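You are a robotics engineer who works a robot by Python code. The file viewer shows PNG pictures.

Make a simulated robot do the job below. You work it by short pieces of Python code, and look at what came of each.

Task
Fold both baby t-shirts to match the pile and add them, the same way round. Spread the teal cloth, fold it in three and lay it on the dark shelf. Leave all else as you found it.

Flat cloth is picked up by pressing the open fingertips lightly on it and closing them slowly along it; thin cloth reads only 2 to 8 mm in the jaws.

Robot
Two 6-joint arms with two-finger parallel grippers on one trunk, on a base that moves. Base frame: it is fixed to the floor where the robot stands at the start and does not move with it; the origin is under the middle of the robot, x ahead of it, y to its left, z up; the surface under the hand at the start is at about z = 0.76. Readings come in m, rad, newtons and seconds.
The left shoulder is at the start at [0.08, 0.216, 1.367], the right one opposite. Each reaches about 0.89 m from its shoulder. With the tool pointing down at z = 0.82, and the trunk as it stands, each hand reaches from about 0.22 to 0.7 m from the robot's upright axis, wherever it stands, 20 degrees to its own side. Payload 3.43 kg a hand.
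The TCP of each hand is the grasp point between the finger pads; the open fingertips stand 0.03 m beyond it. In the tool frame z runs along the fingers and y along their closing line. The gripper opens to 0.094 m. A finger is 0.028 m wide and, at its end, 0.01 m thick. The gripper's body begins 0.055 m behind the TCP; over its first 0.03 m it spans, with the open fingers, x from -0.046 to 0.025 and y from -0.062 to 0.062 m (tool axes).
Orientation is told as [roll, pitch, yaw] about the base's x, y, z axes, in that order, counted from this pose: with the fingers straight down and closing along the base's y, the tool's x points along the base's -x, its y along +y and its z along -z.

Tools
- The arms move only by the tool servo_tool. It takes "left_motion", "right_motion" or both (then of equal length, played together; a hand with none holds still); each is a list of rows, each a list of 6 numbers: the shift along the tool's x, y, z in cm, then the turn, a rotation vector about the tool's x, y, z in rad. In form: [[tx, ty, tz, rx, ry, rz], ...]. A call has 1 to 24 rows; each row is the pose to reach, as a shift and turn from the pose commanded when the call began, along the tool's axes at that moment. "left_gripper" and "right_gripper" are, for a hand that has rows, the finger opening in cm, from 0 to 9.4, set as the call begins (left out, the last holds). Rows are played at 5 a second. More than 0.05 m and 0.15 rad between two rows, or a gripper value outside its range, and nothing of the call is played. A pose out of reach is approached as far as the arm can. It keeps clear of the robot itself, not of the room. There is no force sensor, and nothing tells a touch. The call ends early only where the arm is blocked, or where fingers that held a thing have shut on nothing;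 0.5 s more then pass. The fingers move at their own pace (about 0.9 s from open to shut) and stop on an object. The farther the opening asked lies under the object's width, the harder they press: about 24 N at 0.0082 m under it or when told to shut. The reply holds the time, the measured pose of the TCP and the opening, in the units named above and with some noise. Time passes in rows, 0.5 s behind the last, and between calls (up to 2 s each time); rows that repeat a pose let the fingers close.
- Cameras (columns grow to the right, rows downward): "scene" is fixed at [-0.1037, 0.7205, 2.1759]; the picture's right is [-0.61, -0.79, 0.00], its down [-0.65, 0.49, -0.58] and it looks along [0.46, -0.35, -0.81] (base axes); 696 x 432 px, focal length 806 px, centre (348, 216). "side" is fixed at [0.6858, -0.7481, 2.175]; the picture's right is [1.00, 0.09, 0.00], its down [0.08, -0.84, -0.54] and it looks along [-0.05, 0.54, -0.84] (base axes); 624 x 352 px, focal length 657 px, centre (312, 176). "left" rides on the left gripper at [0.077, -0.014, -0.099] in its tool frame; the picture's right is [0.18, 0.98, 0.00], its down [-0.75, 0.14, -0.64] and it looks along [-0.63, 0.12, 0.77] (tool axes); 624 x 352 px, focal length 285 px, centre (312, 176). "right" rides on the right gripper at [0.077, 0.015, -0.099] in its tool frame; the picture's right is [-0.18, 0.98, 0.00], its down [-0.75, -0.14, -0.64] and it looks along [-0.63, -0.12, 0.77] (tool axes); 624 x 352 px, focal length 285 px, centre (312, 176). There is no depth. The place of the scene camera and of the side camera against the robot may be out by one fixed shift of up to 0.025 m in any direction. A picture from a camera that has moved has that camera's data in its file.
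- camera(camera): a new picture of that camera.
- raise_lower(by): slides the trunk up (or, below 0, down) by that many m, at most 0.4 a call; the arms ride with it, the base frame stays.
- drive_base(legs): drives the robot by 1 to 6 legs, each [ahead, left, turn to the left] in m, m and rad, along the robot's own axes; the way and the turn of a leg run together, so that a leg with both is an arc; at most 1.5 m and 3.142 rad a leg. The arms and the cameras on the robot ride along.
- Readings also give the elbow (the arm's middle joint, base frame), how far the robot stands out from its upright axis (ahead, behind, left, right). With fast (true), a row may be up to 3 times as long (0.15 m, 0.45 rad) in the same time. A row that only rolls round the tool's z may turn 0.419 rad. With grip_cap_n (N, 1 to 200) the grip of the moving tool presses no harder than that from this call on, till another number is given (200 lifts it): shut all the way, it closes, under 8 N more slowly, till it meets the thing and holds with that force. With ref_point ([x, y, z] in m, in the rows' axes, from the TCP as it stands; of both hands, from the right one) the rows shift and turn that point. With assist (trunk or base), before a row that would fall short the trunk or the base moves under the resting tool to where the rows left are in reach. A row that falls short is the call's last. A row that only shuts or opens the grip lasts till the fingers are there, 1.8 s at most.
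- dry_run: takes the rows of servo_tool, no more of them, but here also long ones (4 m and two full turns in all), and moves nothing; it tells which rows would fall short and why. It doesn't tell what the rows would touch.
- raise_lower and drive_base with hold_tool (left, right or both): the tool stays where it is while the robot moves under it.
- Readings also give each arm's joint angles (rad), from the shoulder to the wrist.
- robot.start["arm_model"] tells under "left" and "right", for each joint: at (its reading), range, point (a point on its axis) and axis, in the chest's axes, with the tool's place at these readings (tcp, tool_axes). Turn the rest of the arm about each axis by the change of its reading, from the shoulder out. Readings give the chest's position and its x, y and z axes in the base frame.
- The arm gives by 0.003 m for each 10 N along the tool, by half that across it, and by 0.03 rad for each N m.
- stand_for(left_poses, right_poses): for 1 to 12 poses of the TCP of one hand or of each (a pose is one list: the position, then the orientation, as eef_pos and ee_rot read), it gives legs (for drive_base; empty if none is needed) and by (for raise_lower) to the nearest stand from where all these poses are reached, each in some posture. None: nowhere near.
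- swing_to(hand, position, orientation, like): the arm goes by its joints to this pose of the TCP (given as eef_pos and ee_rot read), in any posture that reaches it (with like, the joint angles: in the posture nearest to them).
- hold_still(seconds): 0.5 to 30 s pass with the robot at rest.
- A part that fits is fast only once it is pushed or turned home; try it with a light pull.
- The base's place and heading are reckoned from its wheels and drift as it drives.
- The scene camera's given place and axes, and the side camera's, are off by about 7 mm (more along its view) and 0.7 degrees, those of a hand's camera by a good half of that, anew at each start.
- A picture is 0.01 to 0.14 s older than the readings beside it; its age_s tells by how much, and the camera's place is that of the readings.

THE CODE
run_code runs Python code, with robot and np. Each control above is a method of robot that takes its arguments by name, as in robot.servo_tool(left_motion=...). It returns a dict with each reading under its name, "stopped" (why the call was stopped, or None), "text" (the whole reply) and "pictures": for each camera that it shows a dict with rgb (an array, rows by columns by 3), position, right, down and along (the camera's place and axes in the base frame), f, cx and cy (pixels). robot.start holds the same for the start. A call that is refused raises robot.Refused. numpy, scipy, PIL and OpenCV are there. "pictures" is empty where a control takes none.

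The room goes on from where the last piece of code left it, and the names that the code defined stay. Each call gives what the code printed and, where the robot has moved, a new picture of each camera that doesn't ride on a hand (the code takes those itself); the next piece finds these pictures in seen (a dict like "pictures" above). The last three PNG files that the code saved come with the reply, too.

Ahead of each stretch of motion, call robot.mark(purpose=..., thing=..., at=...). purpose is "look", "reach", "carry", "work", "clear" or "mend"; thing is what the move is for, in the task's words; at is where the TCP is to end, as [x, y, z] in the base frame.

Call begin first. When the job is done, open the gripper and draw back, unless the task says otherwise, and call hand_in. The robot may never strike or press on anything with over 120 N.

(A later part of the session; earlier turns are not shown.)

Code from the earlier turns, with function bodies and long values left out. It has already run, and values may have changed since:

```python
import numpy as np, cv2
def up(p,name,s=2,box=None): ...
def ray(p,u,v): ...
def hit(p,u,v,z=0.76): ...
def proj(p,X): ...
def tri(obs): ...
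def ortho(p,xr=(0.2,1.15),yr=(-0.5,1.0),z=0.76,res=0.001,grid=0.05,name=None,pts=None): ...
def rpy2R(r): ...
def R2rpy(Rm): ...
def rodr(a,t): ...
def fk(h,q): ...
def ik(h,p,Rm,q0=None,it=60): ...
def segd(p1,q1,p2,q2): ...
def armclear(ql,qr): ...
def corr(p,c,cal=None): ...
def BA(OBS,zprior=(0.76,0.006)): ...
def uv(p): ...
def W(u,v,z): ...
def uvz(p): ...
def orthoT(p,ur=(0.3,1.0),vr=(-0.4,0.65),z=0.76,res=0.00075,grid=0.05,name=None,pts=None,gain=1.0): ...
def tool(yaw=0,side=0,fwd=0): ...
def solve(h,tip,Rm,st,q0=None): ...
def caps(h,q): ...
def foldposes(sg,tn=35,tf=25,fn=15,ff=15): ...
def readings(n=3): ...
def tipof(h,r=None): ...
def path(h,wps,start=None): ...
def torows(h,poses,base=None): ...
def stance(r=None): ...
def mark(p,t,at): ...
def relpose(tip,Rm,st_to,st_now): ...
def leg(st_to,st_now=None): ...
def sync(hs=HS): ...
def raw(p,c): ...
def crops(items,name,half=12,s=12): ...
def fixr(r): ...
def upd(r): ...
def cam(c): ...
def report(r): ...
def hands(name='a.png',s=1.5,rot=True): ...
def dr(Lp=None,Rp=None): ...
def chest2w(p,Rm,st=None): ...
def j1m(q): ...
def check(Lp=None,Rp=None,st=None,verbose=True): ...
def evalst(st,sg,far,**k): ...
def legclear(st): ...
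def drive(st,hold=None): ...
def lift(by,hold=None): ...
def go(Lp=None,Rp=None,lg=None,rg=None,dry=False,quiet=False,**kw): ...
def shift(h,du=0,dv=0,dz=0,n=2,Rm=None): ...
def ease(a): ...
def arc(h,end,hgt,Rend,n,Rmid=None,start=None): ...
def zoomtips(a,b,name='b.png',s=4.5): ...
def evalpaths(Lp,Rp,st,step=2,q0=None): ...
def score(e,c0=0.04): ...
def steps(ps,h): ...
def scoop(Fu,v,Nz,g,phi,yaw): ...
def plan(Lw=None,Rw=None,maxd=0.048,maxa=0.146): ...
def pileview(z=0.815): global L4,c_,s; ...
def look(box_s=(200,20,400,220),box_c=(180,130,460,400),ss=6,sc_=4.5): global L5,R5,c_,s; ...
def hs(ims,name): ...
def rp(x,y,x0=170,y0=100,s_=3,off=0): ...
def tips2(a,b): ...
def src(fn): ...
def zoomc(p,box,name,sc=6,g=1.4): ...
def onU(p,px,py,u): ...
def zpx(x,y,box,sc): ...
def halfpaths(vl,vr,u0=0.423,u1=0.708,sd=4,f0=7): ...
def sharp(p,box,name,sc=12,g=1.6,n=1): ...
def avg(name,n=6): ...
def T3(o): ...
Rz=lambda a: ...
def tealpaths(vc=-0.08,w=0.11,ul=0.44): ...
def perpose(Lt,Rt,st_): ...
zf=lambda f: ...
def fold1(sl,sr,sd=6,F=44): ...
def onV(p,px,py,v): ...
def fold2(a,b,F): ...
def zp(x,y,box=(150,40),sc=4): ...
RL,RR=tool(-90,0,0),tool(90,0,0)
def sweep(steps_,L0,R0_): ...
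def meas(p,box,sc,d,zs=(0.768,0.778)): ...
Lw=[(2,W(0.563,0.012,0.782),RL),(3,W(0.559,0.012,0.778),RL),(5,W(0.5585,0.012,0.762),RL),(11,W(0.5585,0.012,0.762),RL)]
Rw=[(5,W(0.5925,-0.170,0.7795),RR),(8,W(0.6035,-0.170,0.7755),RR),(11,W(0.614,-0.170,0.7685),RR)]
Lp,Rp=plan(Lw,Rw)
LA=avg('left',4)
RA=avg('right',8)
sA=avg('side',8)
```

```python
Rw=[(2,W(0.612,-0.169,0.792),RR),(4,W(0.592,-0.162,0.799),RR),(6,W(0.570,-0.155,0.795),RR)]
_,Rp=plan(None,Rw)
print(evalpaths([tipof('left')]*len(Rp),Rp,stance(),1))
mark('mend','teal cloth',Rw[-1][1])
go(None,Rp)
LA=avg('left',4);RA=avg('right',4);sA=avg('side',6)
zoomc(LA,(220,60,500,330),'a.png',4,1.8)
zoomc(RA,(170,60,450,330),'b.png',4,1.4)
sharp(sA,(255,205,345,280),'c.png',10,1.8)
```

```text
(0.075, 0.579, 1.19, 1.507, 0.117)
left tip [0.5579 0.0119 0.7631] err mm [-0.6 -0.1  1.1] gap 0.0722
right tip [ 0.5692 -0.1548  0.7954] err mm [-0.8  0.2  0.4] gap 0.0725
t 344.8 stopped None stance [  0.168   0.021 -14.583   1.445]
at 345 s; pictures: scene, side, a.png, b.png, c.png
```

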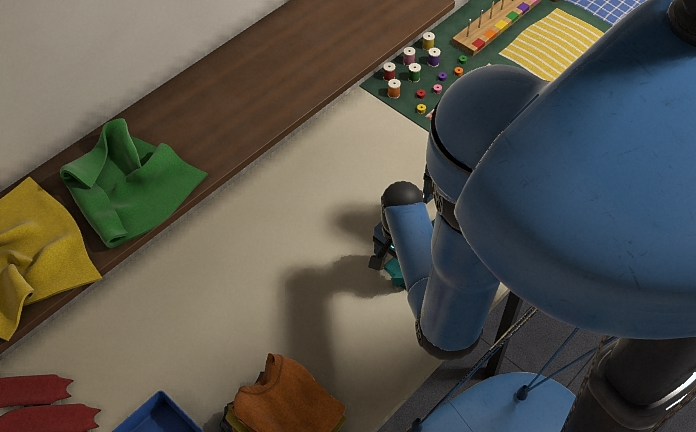

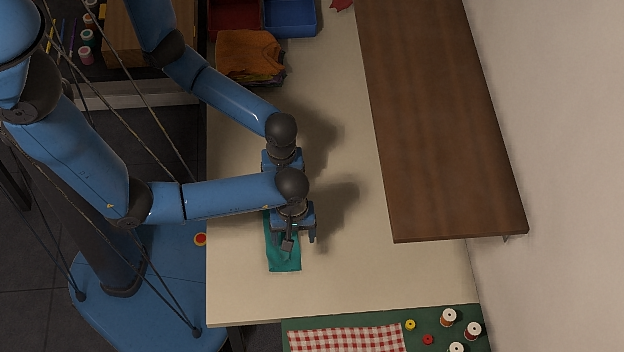

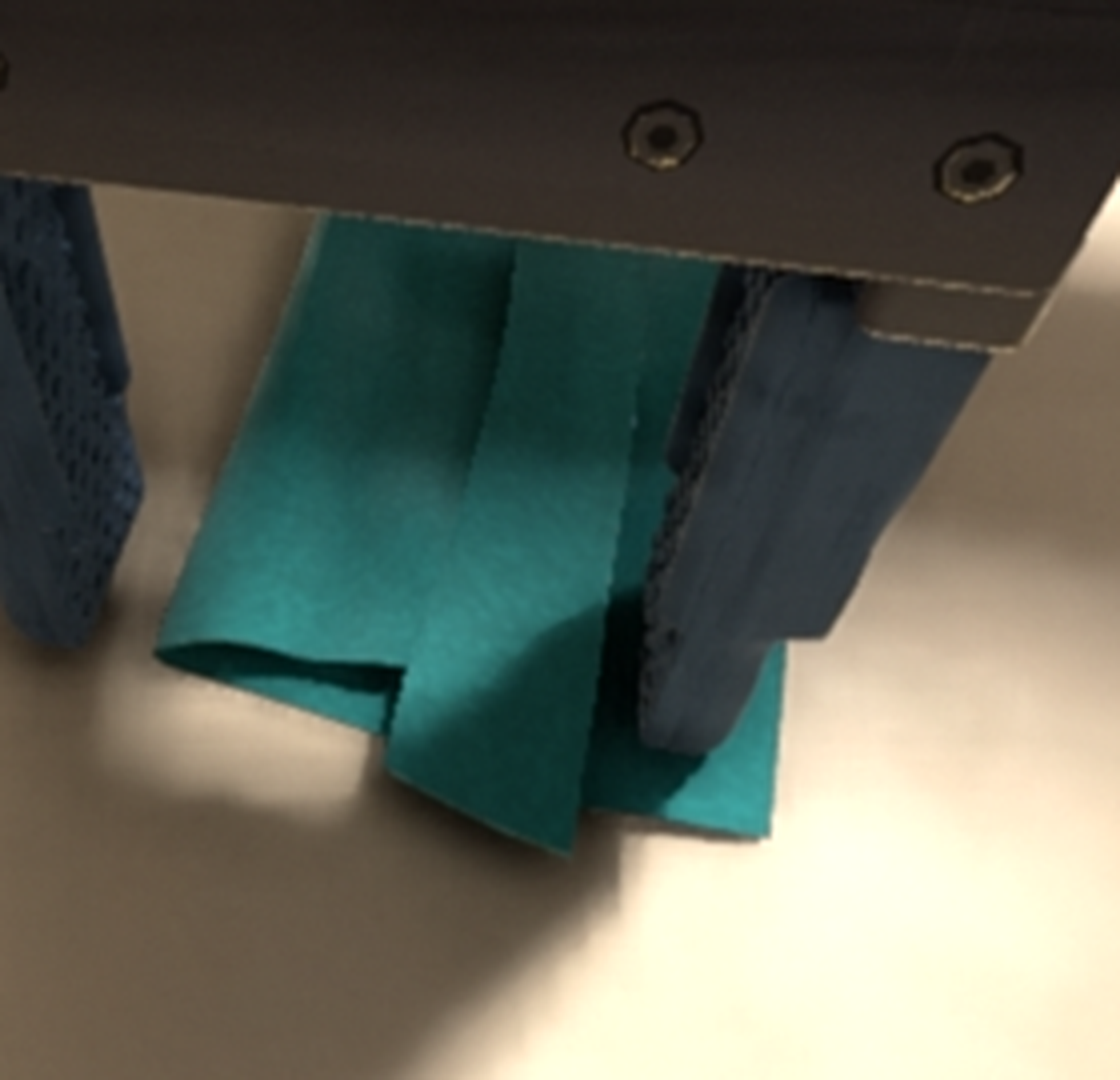

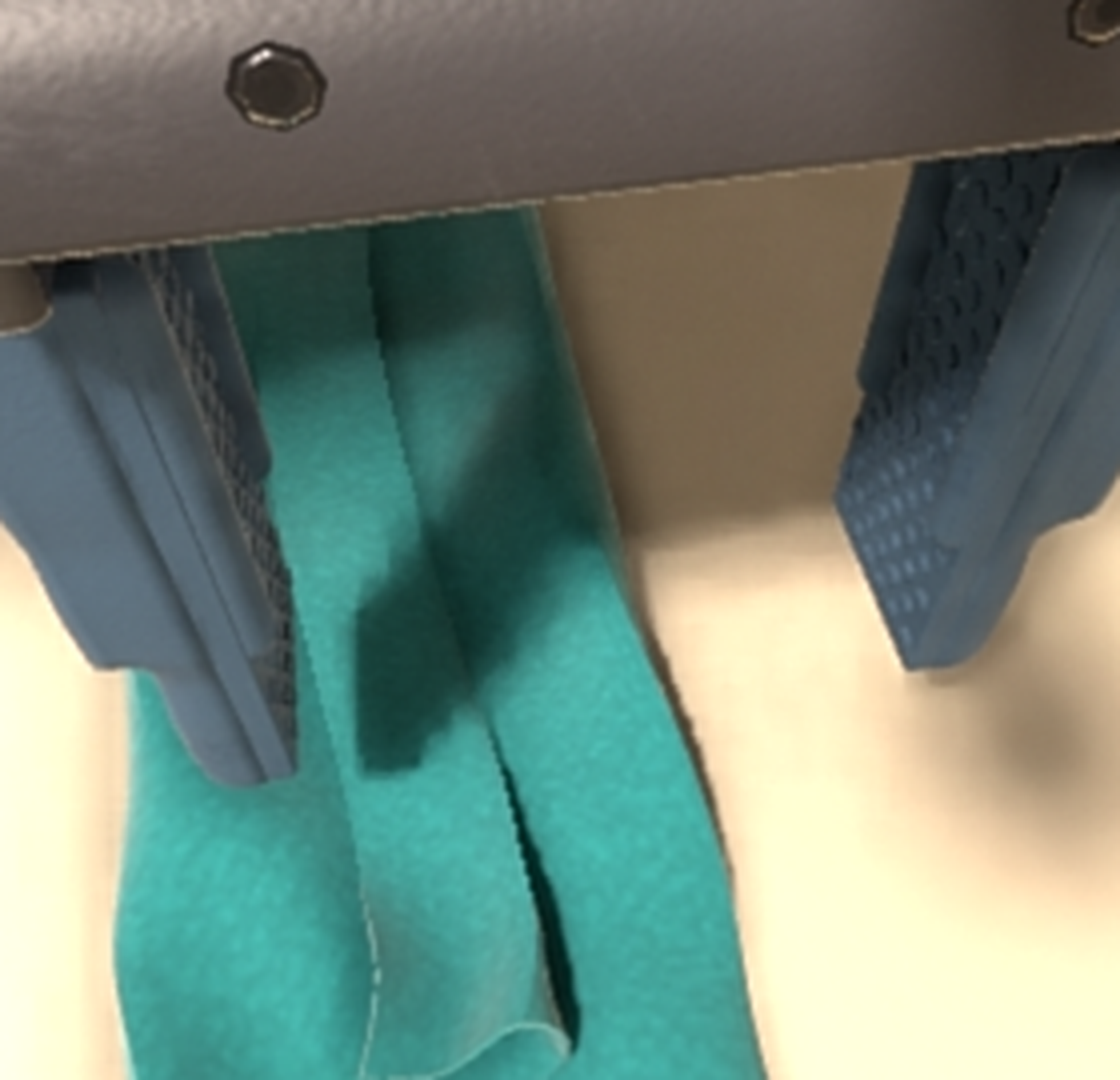

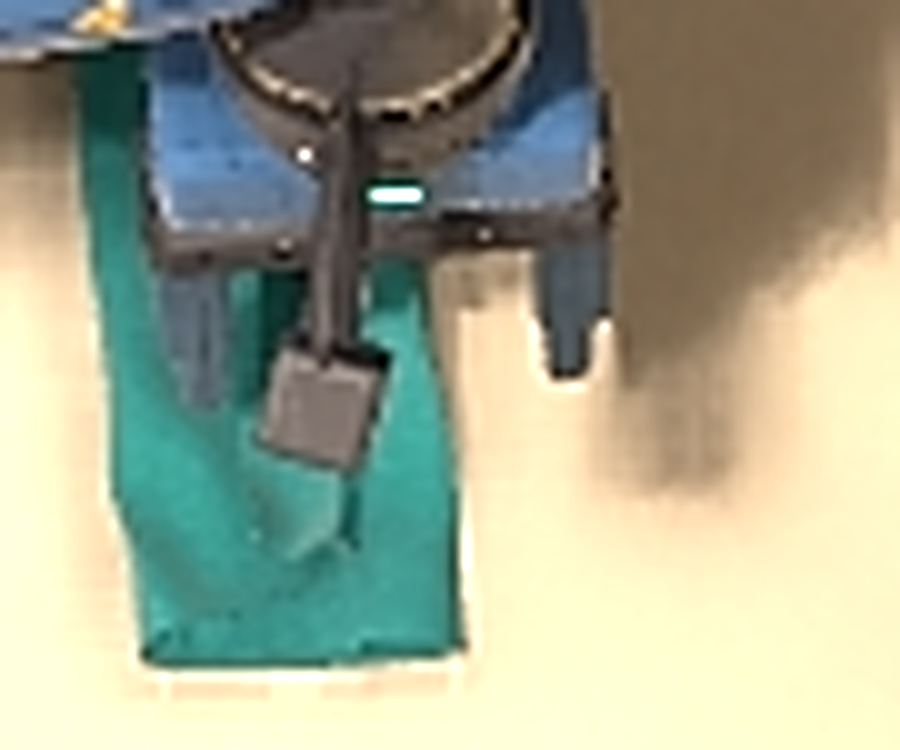

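```python
meas(RA,(170,60),4,{'R edge':[(362,1075),(378,975),(355,860),(325,720),(295,580)],'R crease':[(570,1050),(540,930),(490,720),(420,530),(370,240)],'R near':[(130,1070),(115,940),(132,680)],'R far':[(765,1070),(725,860),(620,560),(535,210)]},zs=(0.770,0.778))
zoomc(RA,(190,250,370,352),'a.png',6,1.4)
```

```text
R edge 0.77 [[0.5366, -0.1955], [0.5394, -0.1845], [0.5375, -0.1692], [0.5346, -0.1477], [0.5311, -0.1221]]
R edge 0.778 [[0.5376, -0.1974], [0.5402, -0.1869], [0.5384, -0.1725], [0.5357, -0.1521], [0.5324, -0.1278]]
R crease 0.77 [[0.5615, -0.1974], [0.5604, -0.1828], [0.5582, -0.1521], [0.5518, -0.1158], [0.5493, -0.0389]]
R crease 0.778 [[0.5612, -0.1992], [0.5601, -0.1854], [0.5581, -0.1563], [0.5519, -0.1219], [0.5495, -0.0491]]
R near 0.77 [[0.5093, -0.1898], [0.5066, -0.174], [0.5065, -0.1358]]
R near 0.778 [[0.5117, -0.192], [0.5091, -0.177], [0.5091, -0.1408]]
R far 0.77 [[0.5841, -0.2038], [0.5863, -0.1784], [0.583, -0.1278], [0.5846, -0.0354]]
R far 0.778 [[0.5825, -0.2053], [0.5846, -0.1812], [0.5815, -0.1333], [0.583, -0.0457]]
at 345 s; pictures: a.png
```

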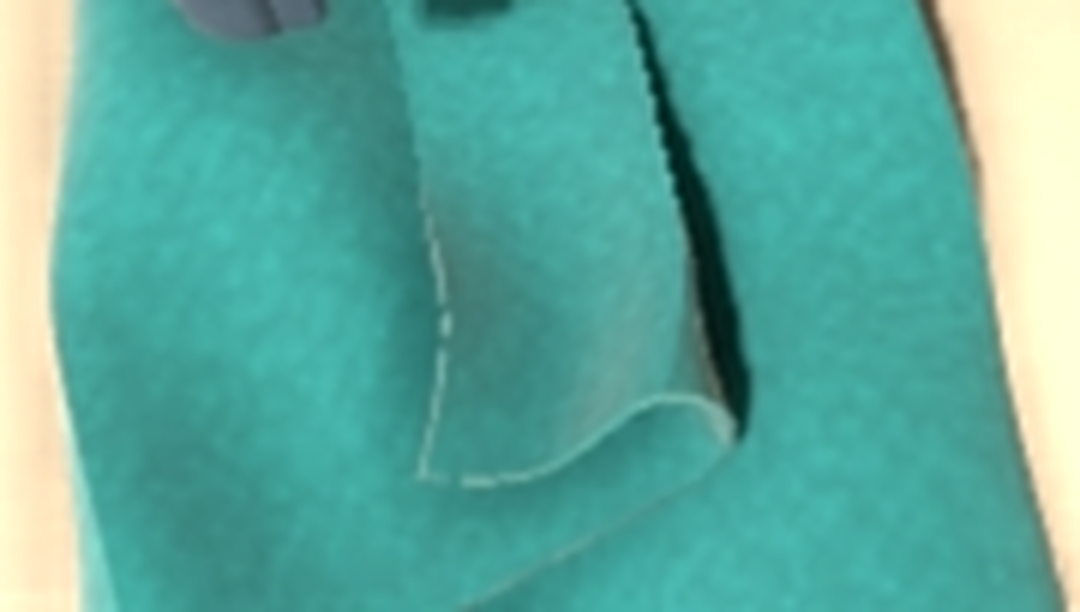

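```python
Rw=[(2,W(0.567,-0.172,0.784),RR),(4,W(0.567,-0.175,0.7645),RR),(6,W(0.578,-0.175,0.765),RR),(8,W(0.588,-0.175,0.769),RR),(10,W(0.598,-0.175,0.771),RR)]
Lw=[(2,W(0.5585,0.012,0.7612),RL),(10,W(0.5585,0.012,0.7612),RL)]
Lp,Rp=plan(Lw,Rw)
print(evalpaths(Lp,Rp,stance(),1))
mark('work','teal cloth',Rw[-1][1])
go(Lp,Rp)
LA=avg('left',4);RA=avg('right',4);sA=avg('side',6)
zoomc(LA,(220,60,500,330),'a.png',4,1.8)
zoomc(RA,(120,60,400,330),'b.png',4,1.4)
sharp(sA,(255,205,345,280),'c.png',10,1.8)
```

```text
(0.082, 0.605, 1.22, 1.495, 0.141)
left tip [0.5579 0.0119 0.7628] err mm [-0.6 -0.1  1.6] gap 0.0722
right tip [ 0.5975 -0.1745  0.7714] err mm [-0.5  0.5  0.4] gap 0.0725
t 347.2 stopped None stance [  0.168   0.021 -14.583   1.445]
at 347 s; pictures: scene, side, a.png, b.png, c.png
```

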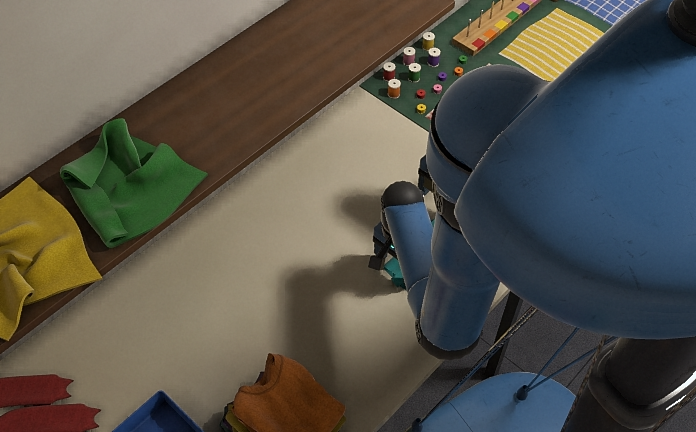

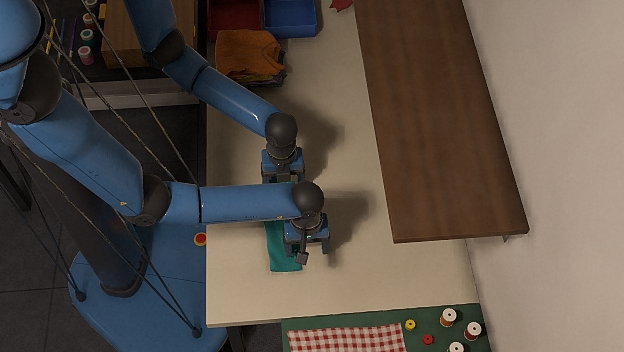

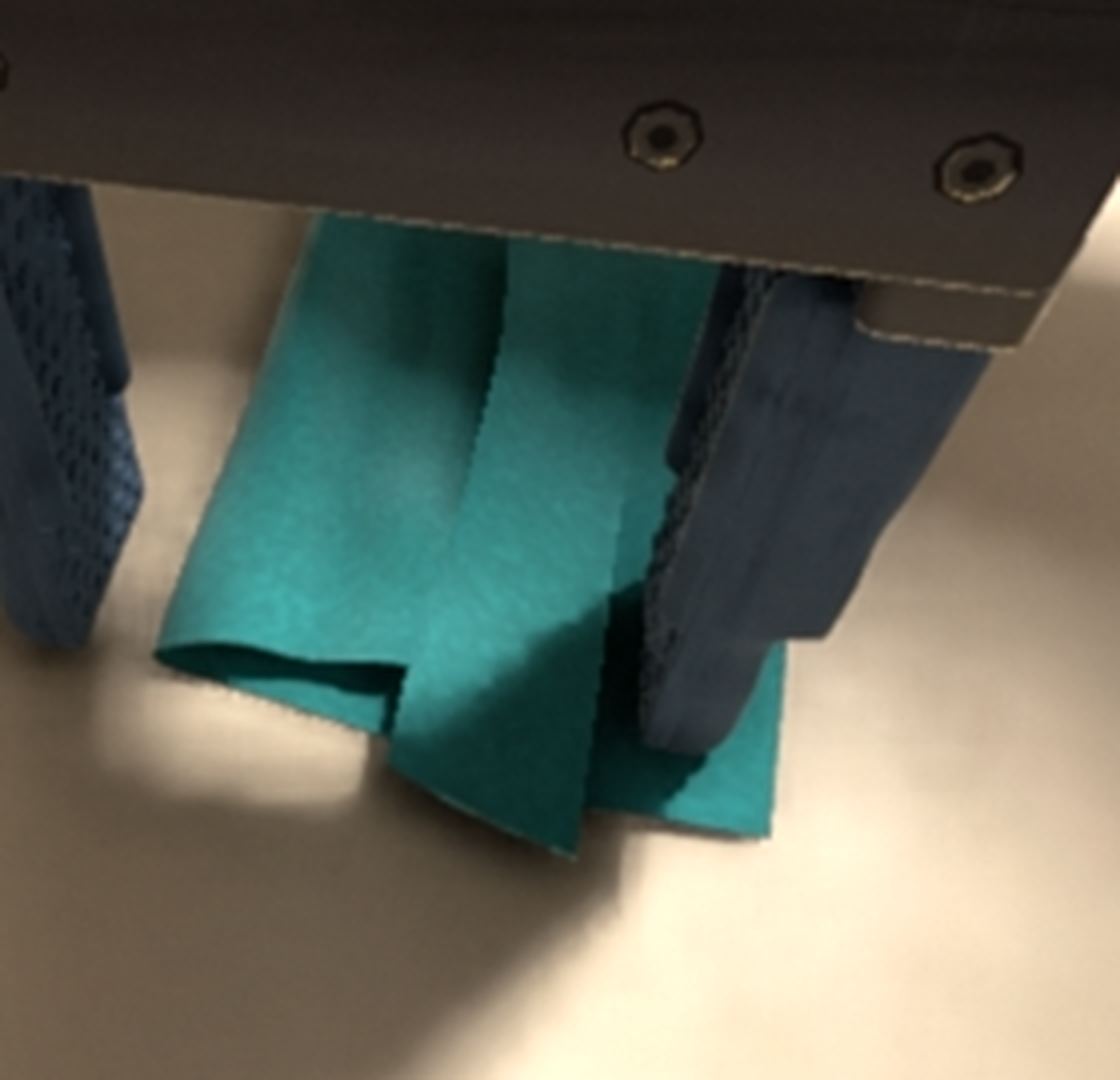

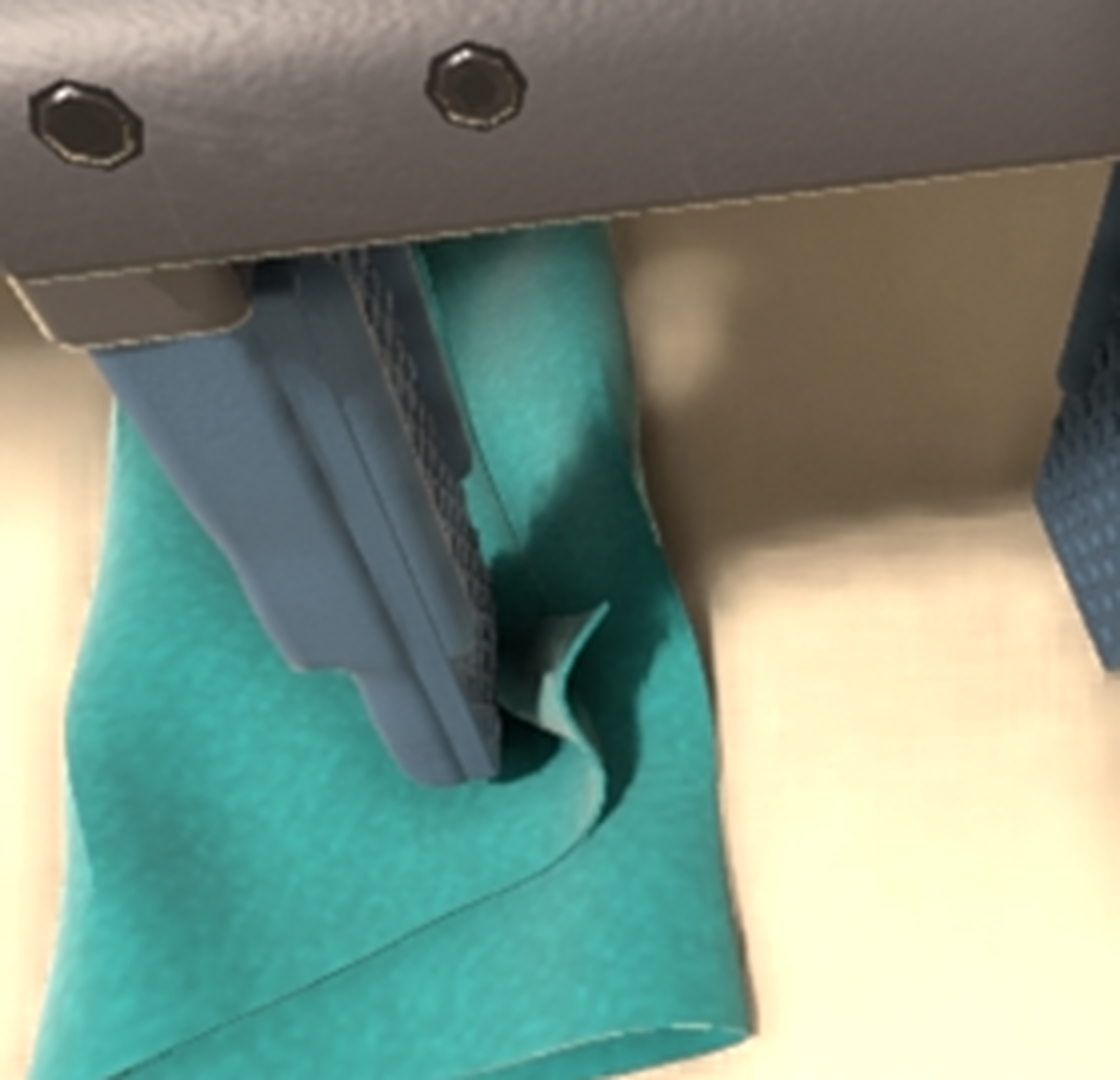

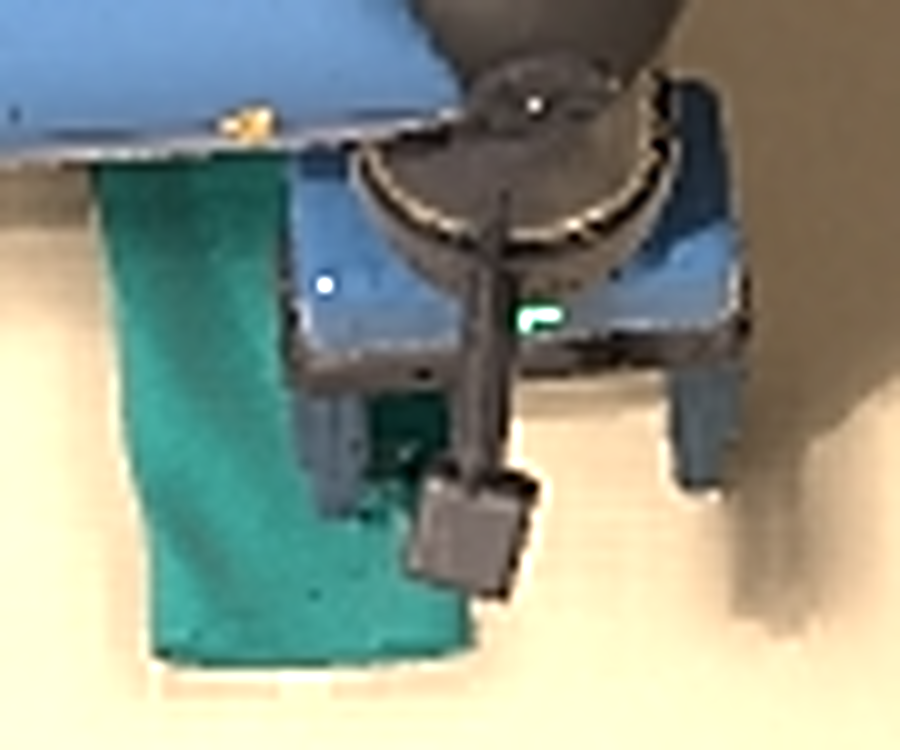

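```python
print(T3([(RA,*zp(607,603,(120,60),4)),(sA,255+40.5-0.5,205+45.2-0.5)]))
for v in (-0.175,-0.185,-0.195,-0.205):
    print(v,[onV(RA,*zp(*q,(120,60),4),v).tolist() for q in [(607,603),(567,680),(565,735),(500,703),(605,790),(560,862)]])
zoomc(RA,(220,180,310,290),'a.png',10,1.9)
```

```text
[ 0.5761 -0.1843  0.796 ]
-0.175 [[0.5784, -0.175, 0.7838], [0.5715, -0.175, 0.7679], [0.5693, -0.175, 0.7535], [0.5625, -0.175, 0.7649], [0.5727, -0.175, 0.7343], [0.5627, -0.175, 0.7105]]
-0.185 [[0.579, -0.185, 0.7987], [0.5731, -0.185, 0.7849], [0.5712, -0.185, 0.7723], [0.5652, -0.185, 0.7823], [0.5741, -0.185, 0.7557], [0.5654, -0.185, 0.735]]
-0.195 [[0.5797, -0.195, 0.8136], [0.5746, -0.195, 0.8018], [0.573, -0.195, 0.7912], [0.568, -0.195, 0.7996], [0.5755, -0.195, 0.7771], [0.5681, -0.195, 0.7595]]
-0.205 [[0.5803, -0.205, 0.8284], [0.5762, -0.205, 0.8188], [0.5748, -0.205, 0.81], [0.5707, -0.205, 0.817], [0.5769, -0.205, 0.7984], [0.5708, -0.205, 0.784]]
at 347 s; pictures: a.png
```

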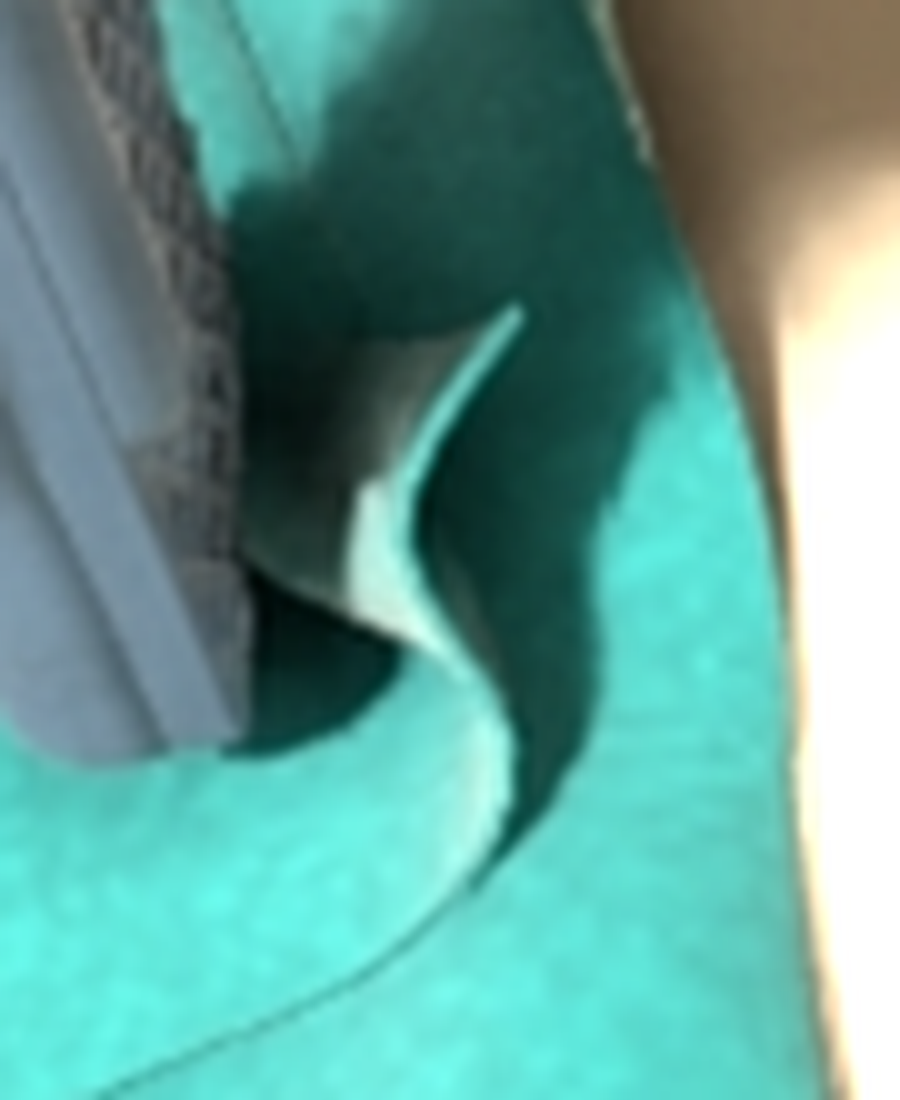

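```python
mark('reach','teal cloth',W(0.570,-0.180,0.775))
go(None,[(W(0.5975,-0.176,0.7725),RR),(W(0.589,-0.178,0.774),RR),(W(0.580,-0.179,0.775),RR)],rg=3.0)
RA=avg('right',2);zoomc(RA,(190,120,370,320),'a.png',5,1.6)
```

```text
left tip [0.558  0.0119 0.7627] err mm [-0.5 -0.1  1.5] gap 0.0725
right tip [ 0.5801 -0.1785  0.7751] err mm [0.1 0.5 0.1] gap 0.0305
t 348.4 stopped None stance [  0.168   0.021 -14.583   1.445]
at 348 s; pictures: scene, side, a.png
```

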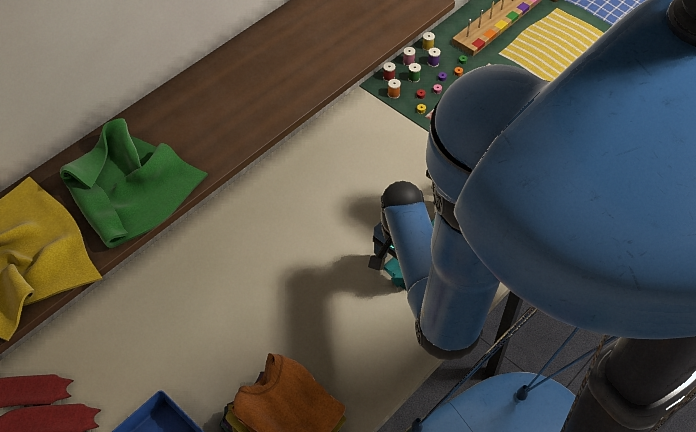

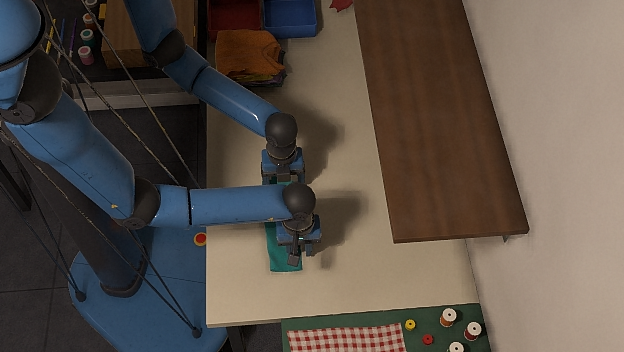

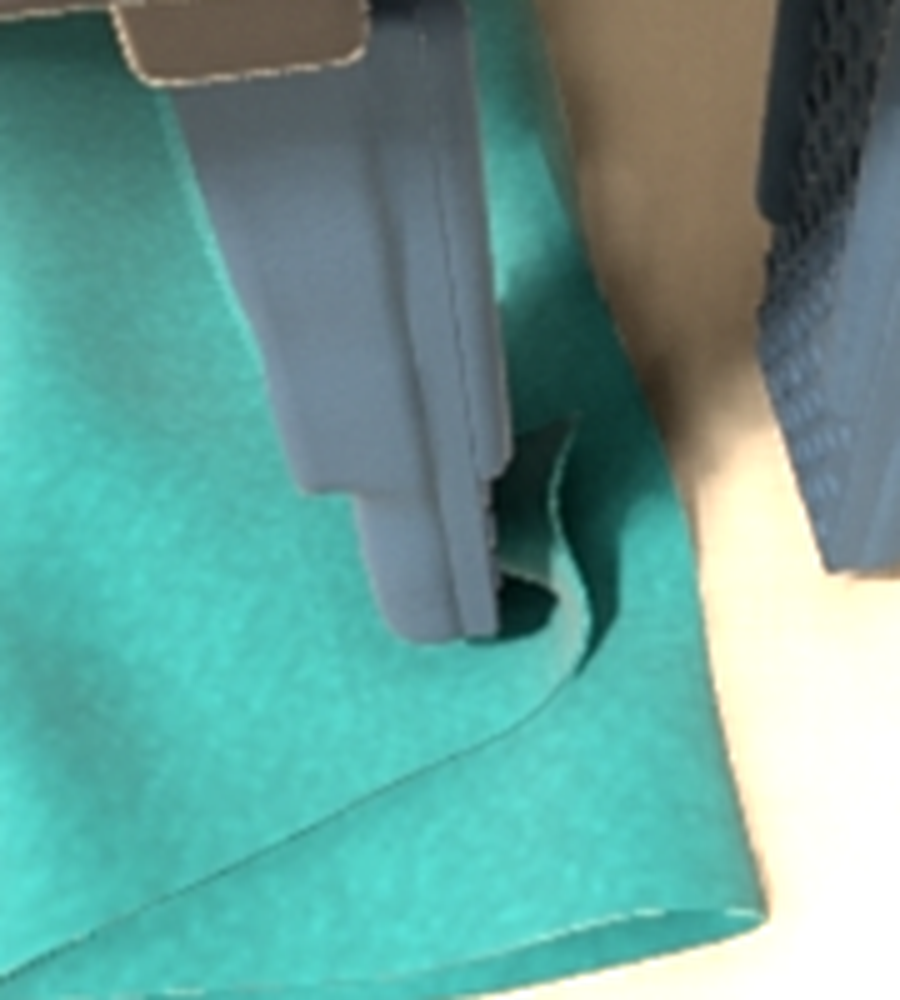

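```python
go(None,[(W(0.580,-0.179,0.775),RR),(W(0.5735,-0.179,0.775),RR),(W(0.5725,-0.179,0.775),RR)],rg=0)
RA=avg('right',2);zoomc(RA,(190,120,370,320),'a.png',5,1.6)
```

```text
left tip [0.5579 0.0119 0.7628] err mm [-0.6 -0.1  1.6] gap 0.0725
right tip [ 0.5721 -0.1788  0.7752] err mm [-0.4  0.2  0.2] gap 0.0008
t 350.1 stopped None stance [  0.168   0.021 -14.583   1.445]
at 350 s; pictures: scene, side, a.png
```

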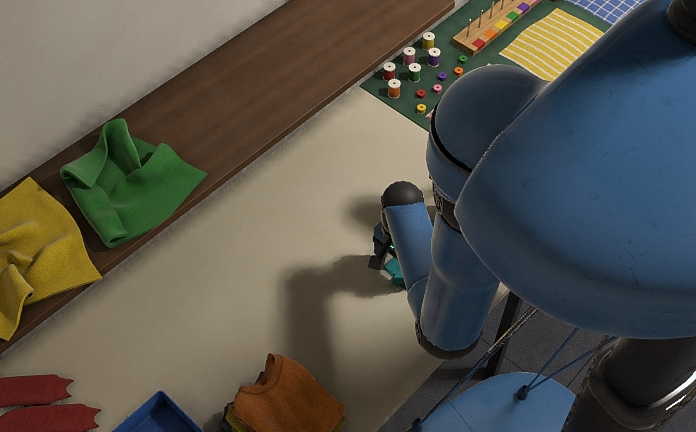

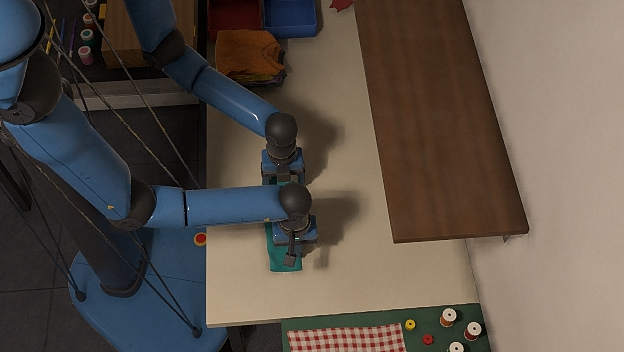

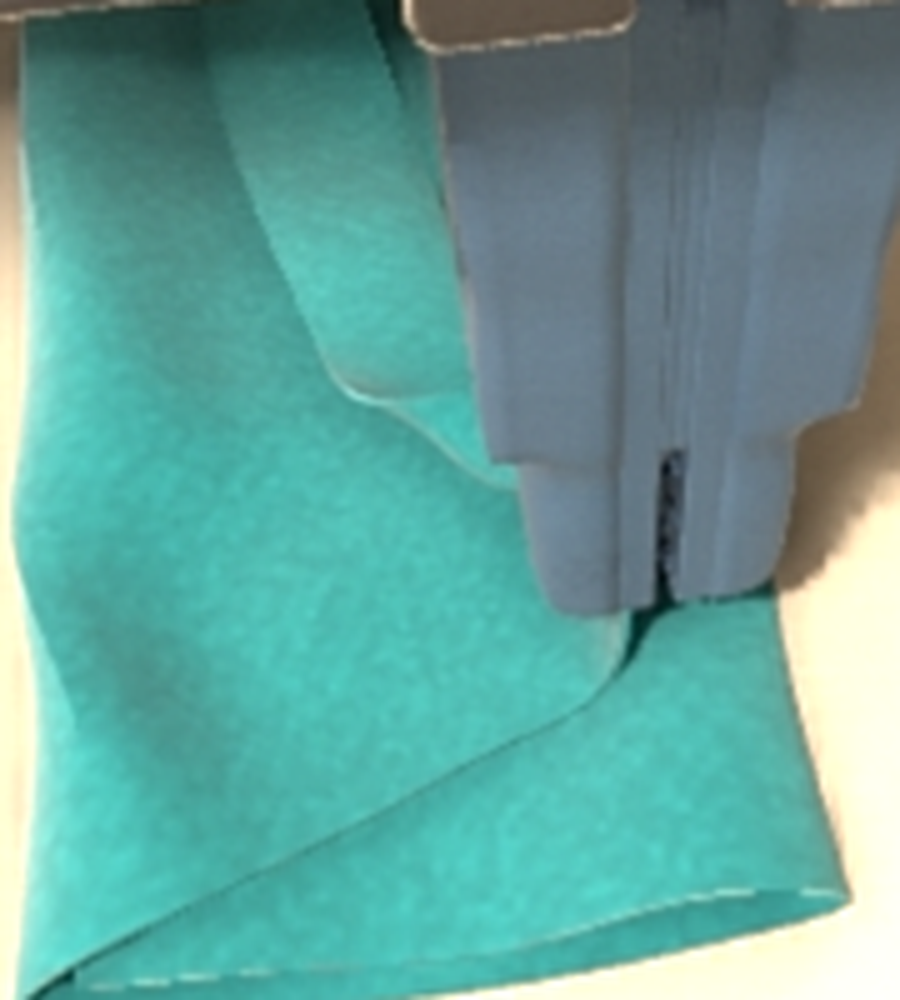

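```python
_,Rp=plan(None,[(2,W(0.570,-0.183,0.788),RR),(4,W(0.563,-0.188,0.803),RR)])
mark('work','teal cloth',Rp[-1][0])
go(None,Rp)
LA=avg('left',4);RA=avg('right',4);sA=avg('side',6)
zoomc(LA,(220,60,500,330),'a.png',4,1.8)
zoomc(RA,(150,80,430,352),'b.png',4,1.4)
sharp(sA,(245,165,345,280),'c.png',9,1.8)
```

```text
left tip [0.558  0.0119 0.7628] err mm [-0.5 -0.1  1.6] gap 0.0722
right tip [ 0.5626 -0.1877  0.8031] err mm [-0.4  0.3  0.1] gap 0.0008
t 351.4 stopped None stance [  0.168   0.021 -14.583   1.445]
at 351 s; pictures: scene, side, a.png, b.png, c.png
```

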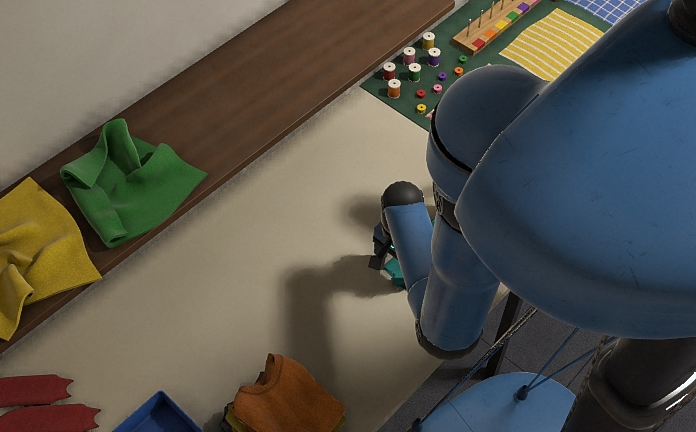

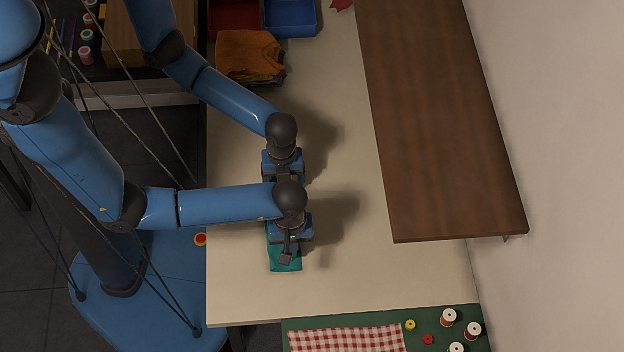

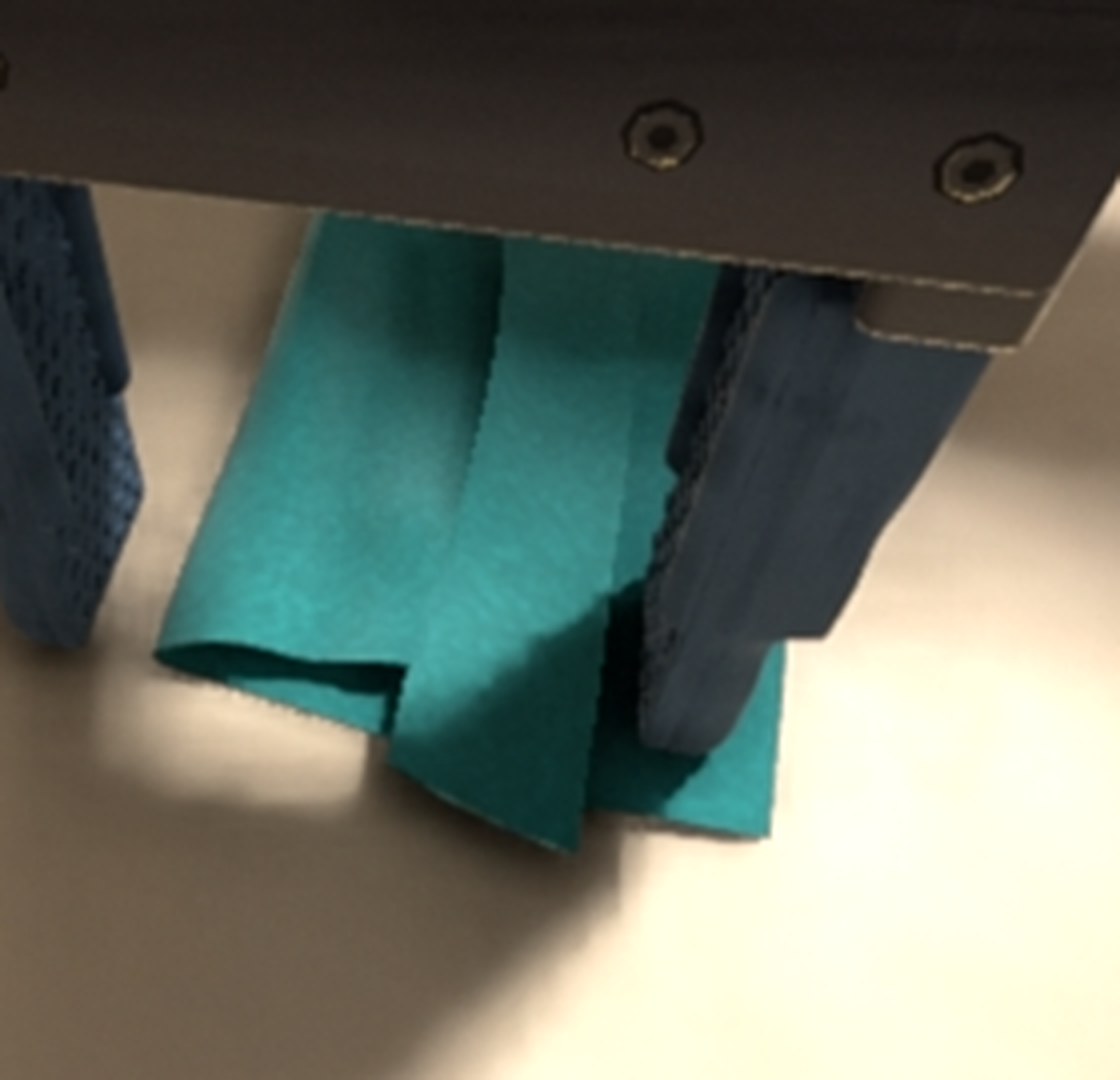

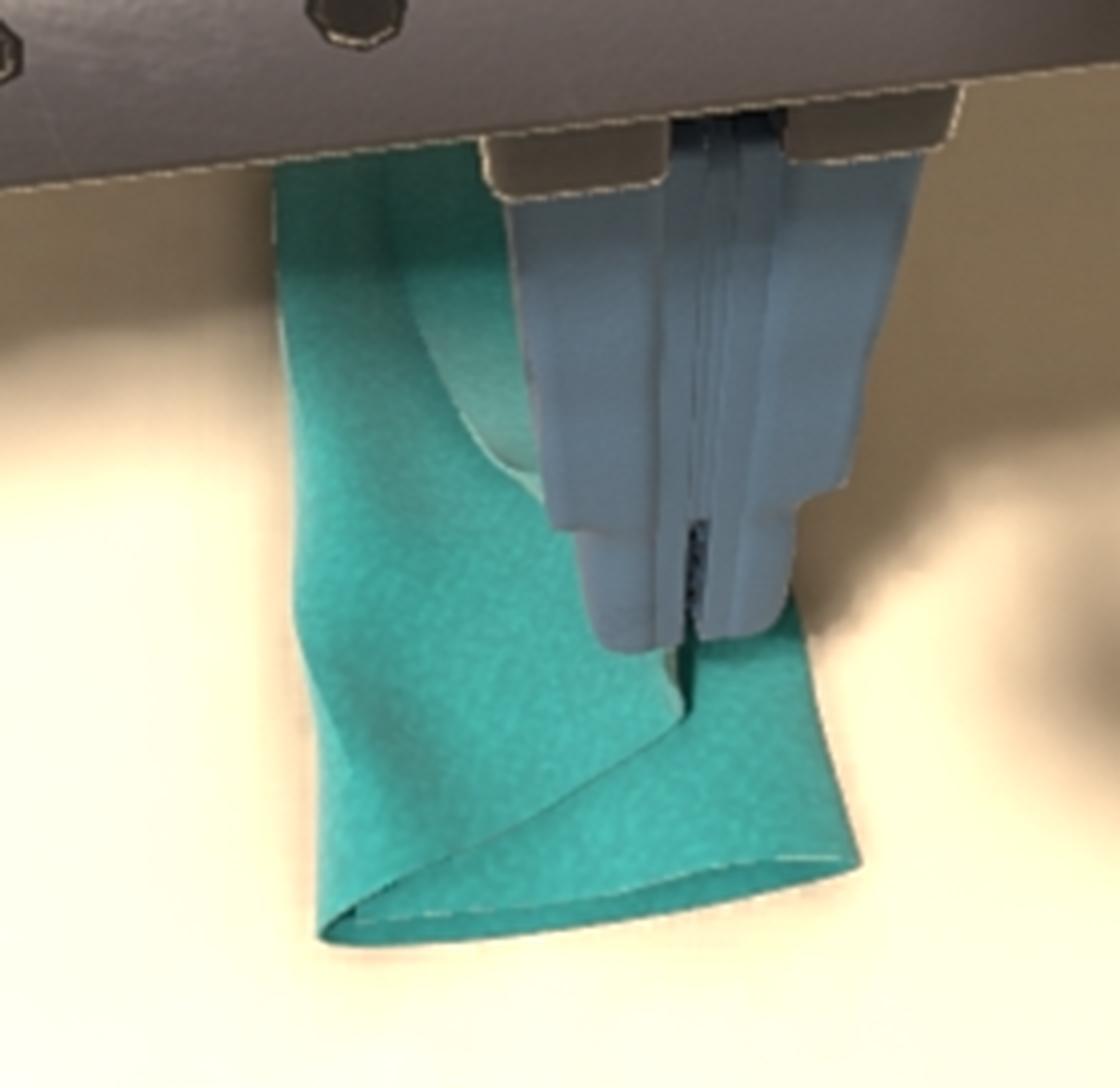

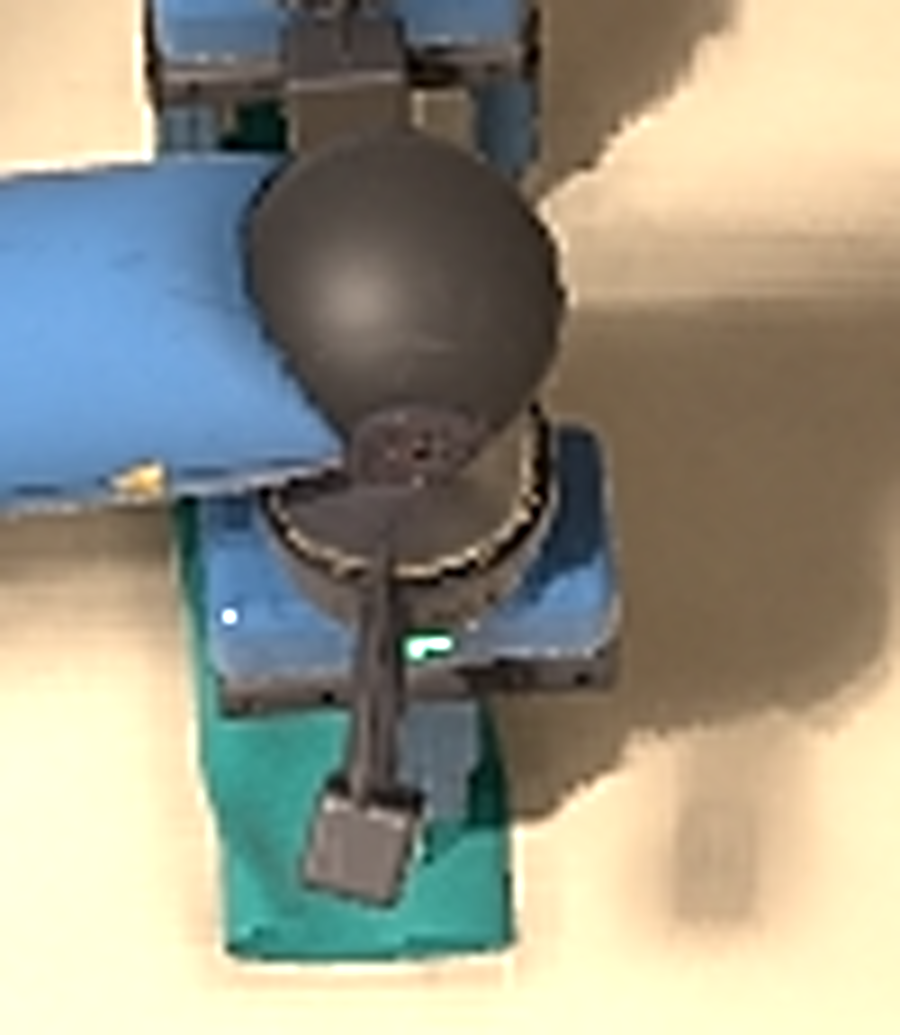

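```python
Rw=[(2,W(0.572,-0.191,0.783),RR),(4,W(0.575,-0.193,0.7608),RR),(12,W(0.575,-0.193,0.7608),RR)]
Lw=[(5,W(0.5585,0.012,0.7612),RL),(6,W(0.5590,0.012,0.7638),RL),(8,W(0.566,0.012,0.7642),RL),(10,W(0.573,0.012,0.7665),RL),(12,W(0.580,0.012,0.7695),RL)]
Lp,Rp=plan(Lw,Rw)
print(evalpaths(Lp,Rp,stance(),1))
mark('work','teal cloth',Lw[-1][1])
go(Lp,Rp)
LA=avg('left',4);RA=avg('right',4);sA=avg('side',6)
zoomc(LA,(220,60,500,330),'a.png',4,1.8)
zoomc(RA,(150,80,430,352),'b.png',4,1.4)
zoomc(LA,(330,150,450,310),'c.png',7,2.4)
```

```text
(0.108, 0.646, 1.272, 1.511, 0.154)
left tip [0.5788 0.0118 0.7701] err mm [-1.2 -0.2  0.6] gap 0.0722
right tip [ 0.5751 -0.1927  0.7622] err mm [0.1 0.3 1.4] gap 0.0
t 354.0 stopped None stance [  0.168   0.021 -14.583   1.445]
at 354 s; pictures: scene, side, a.png, b.png, c.png
```

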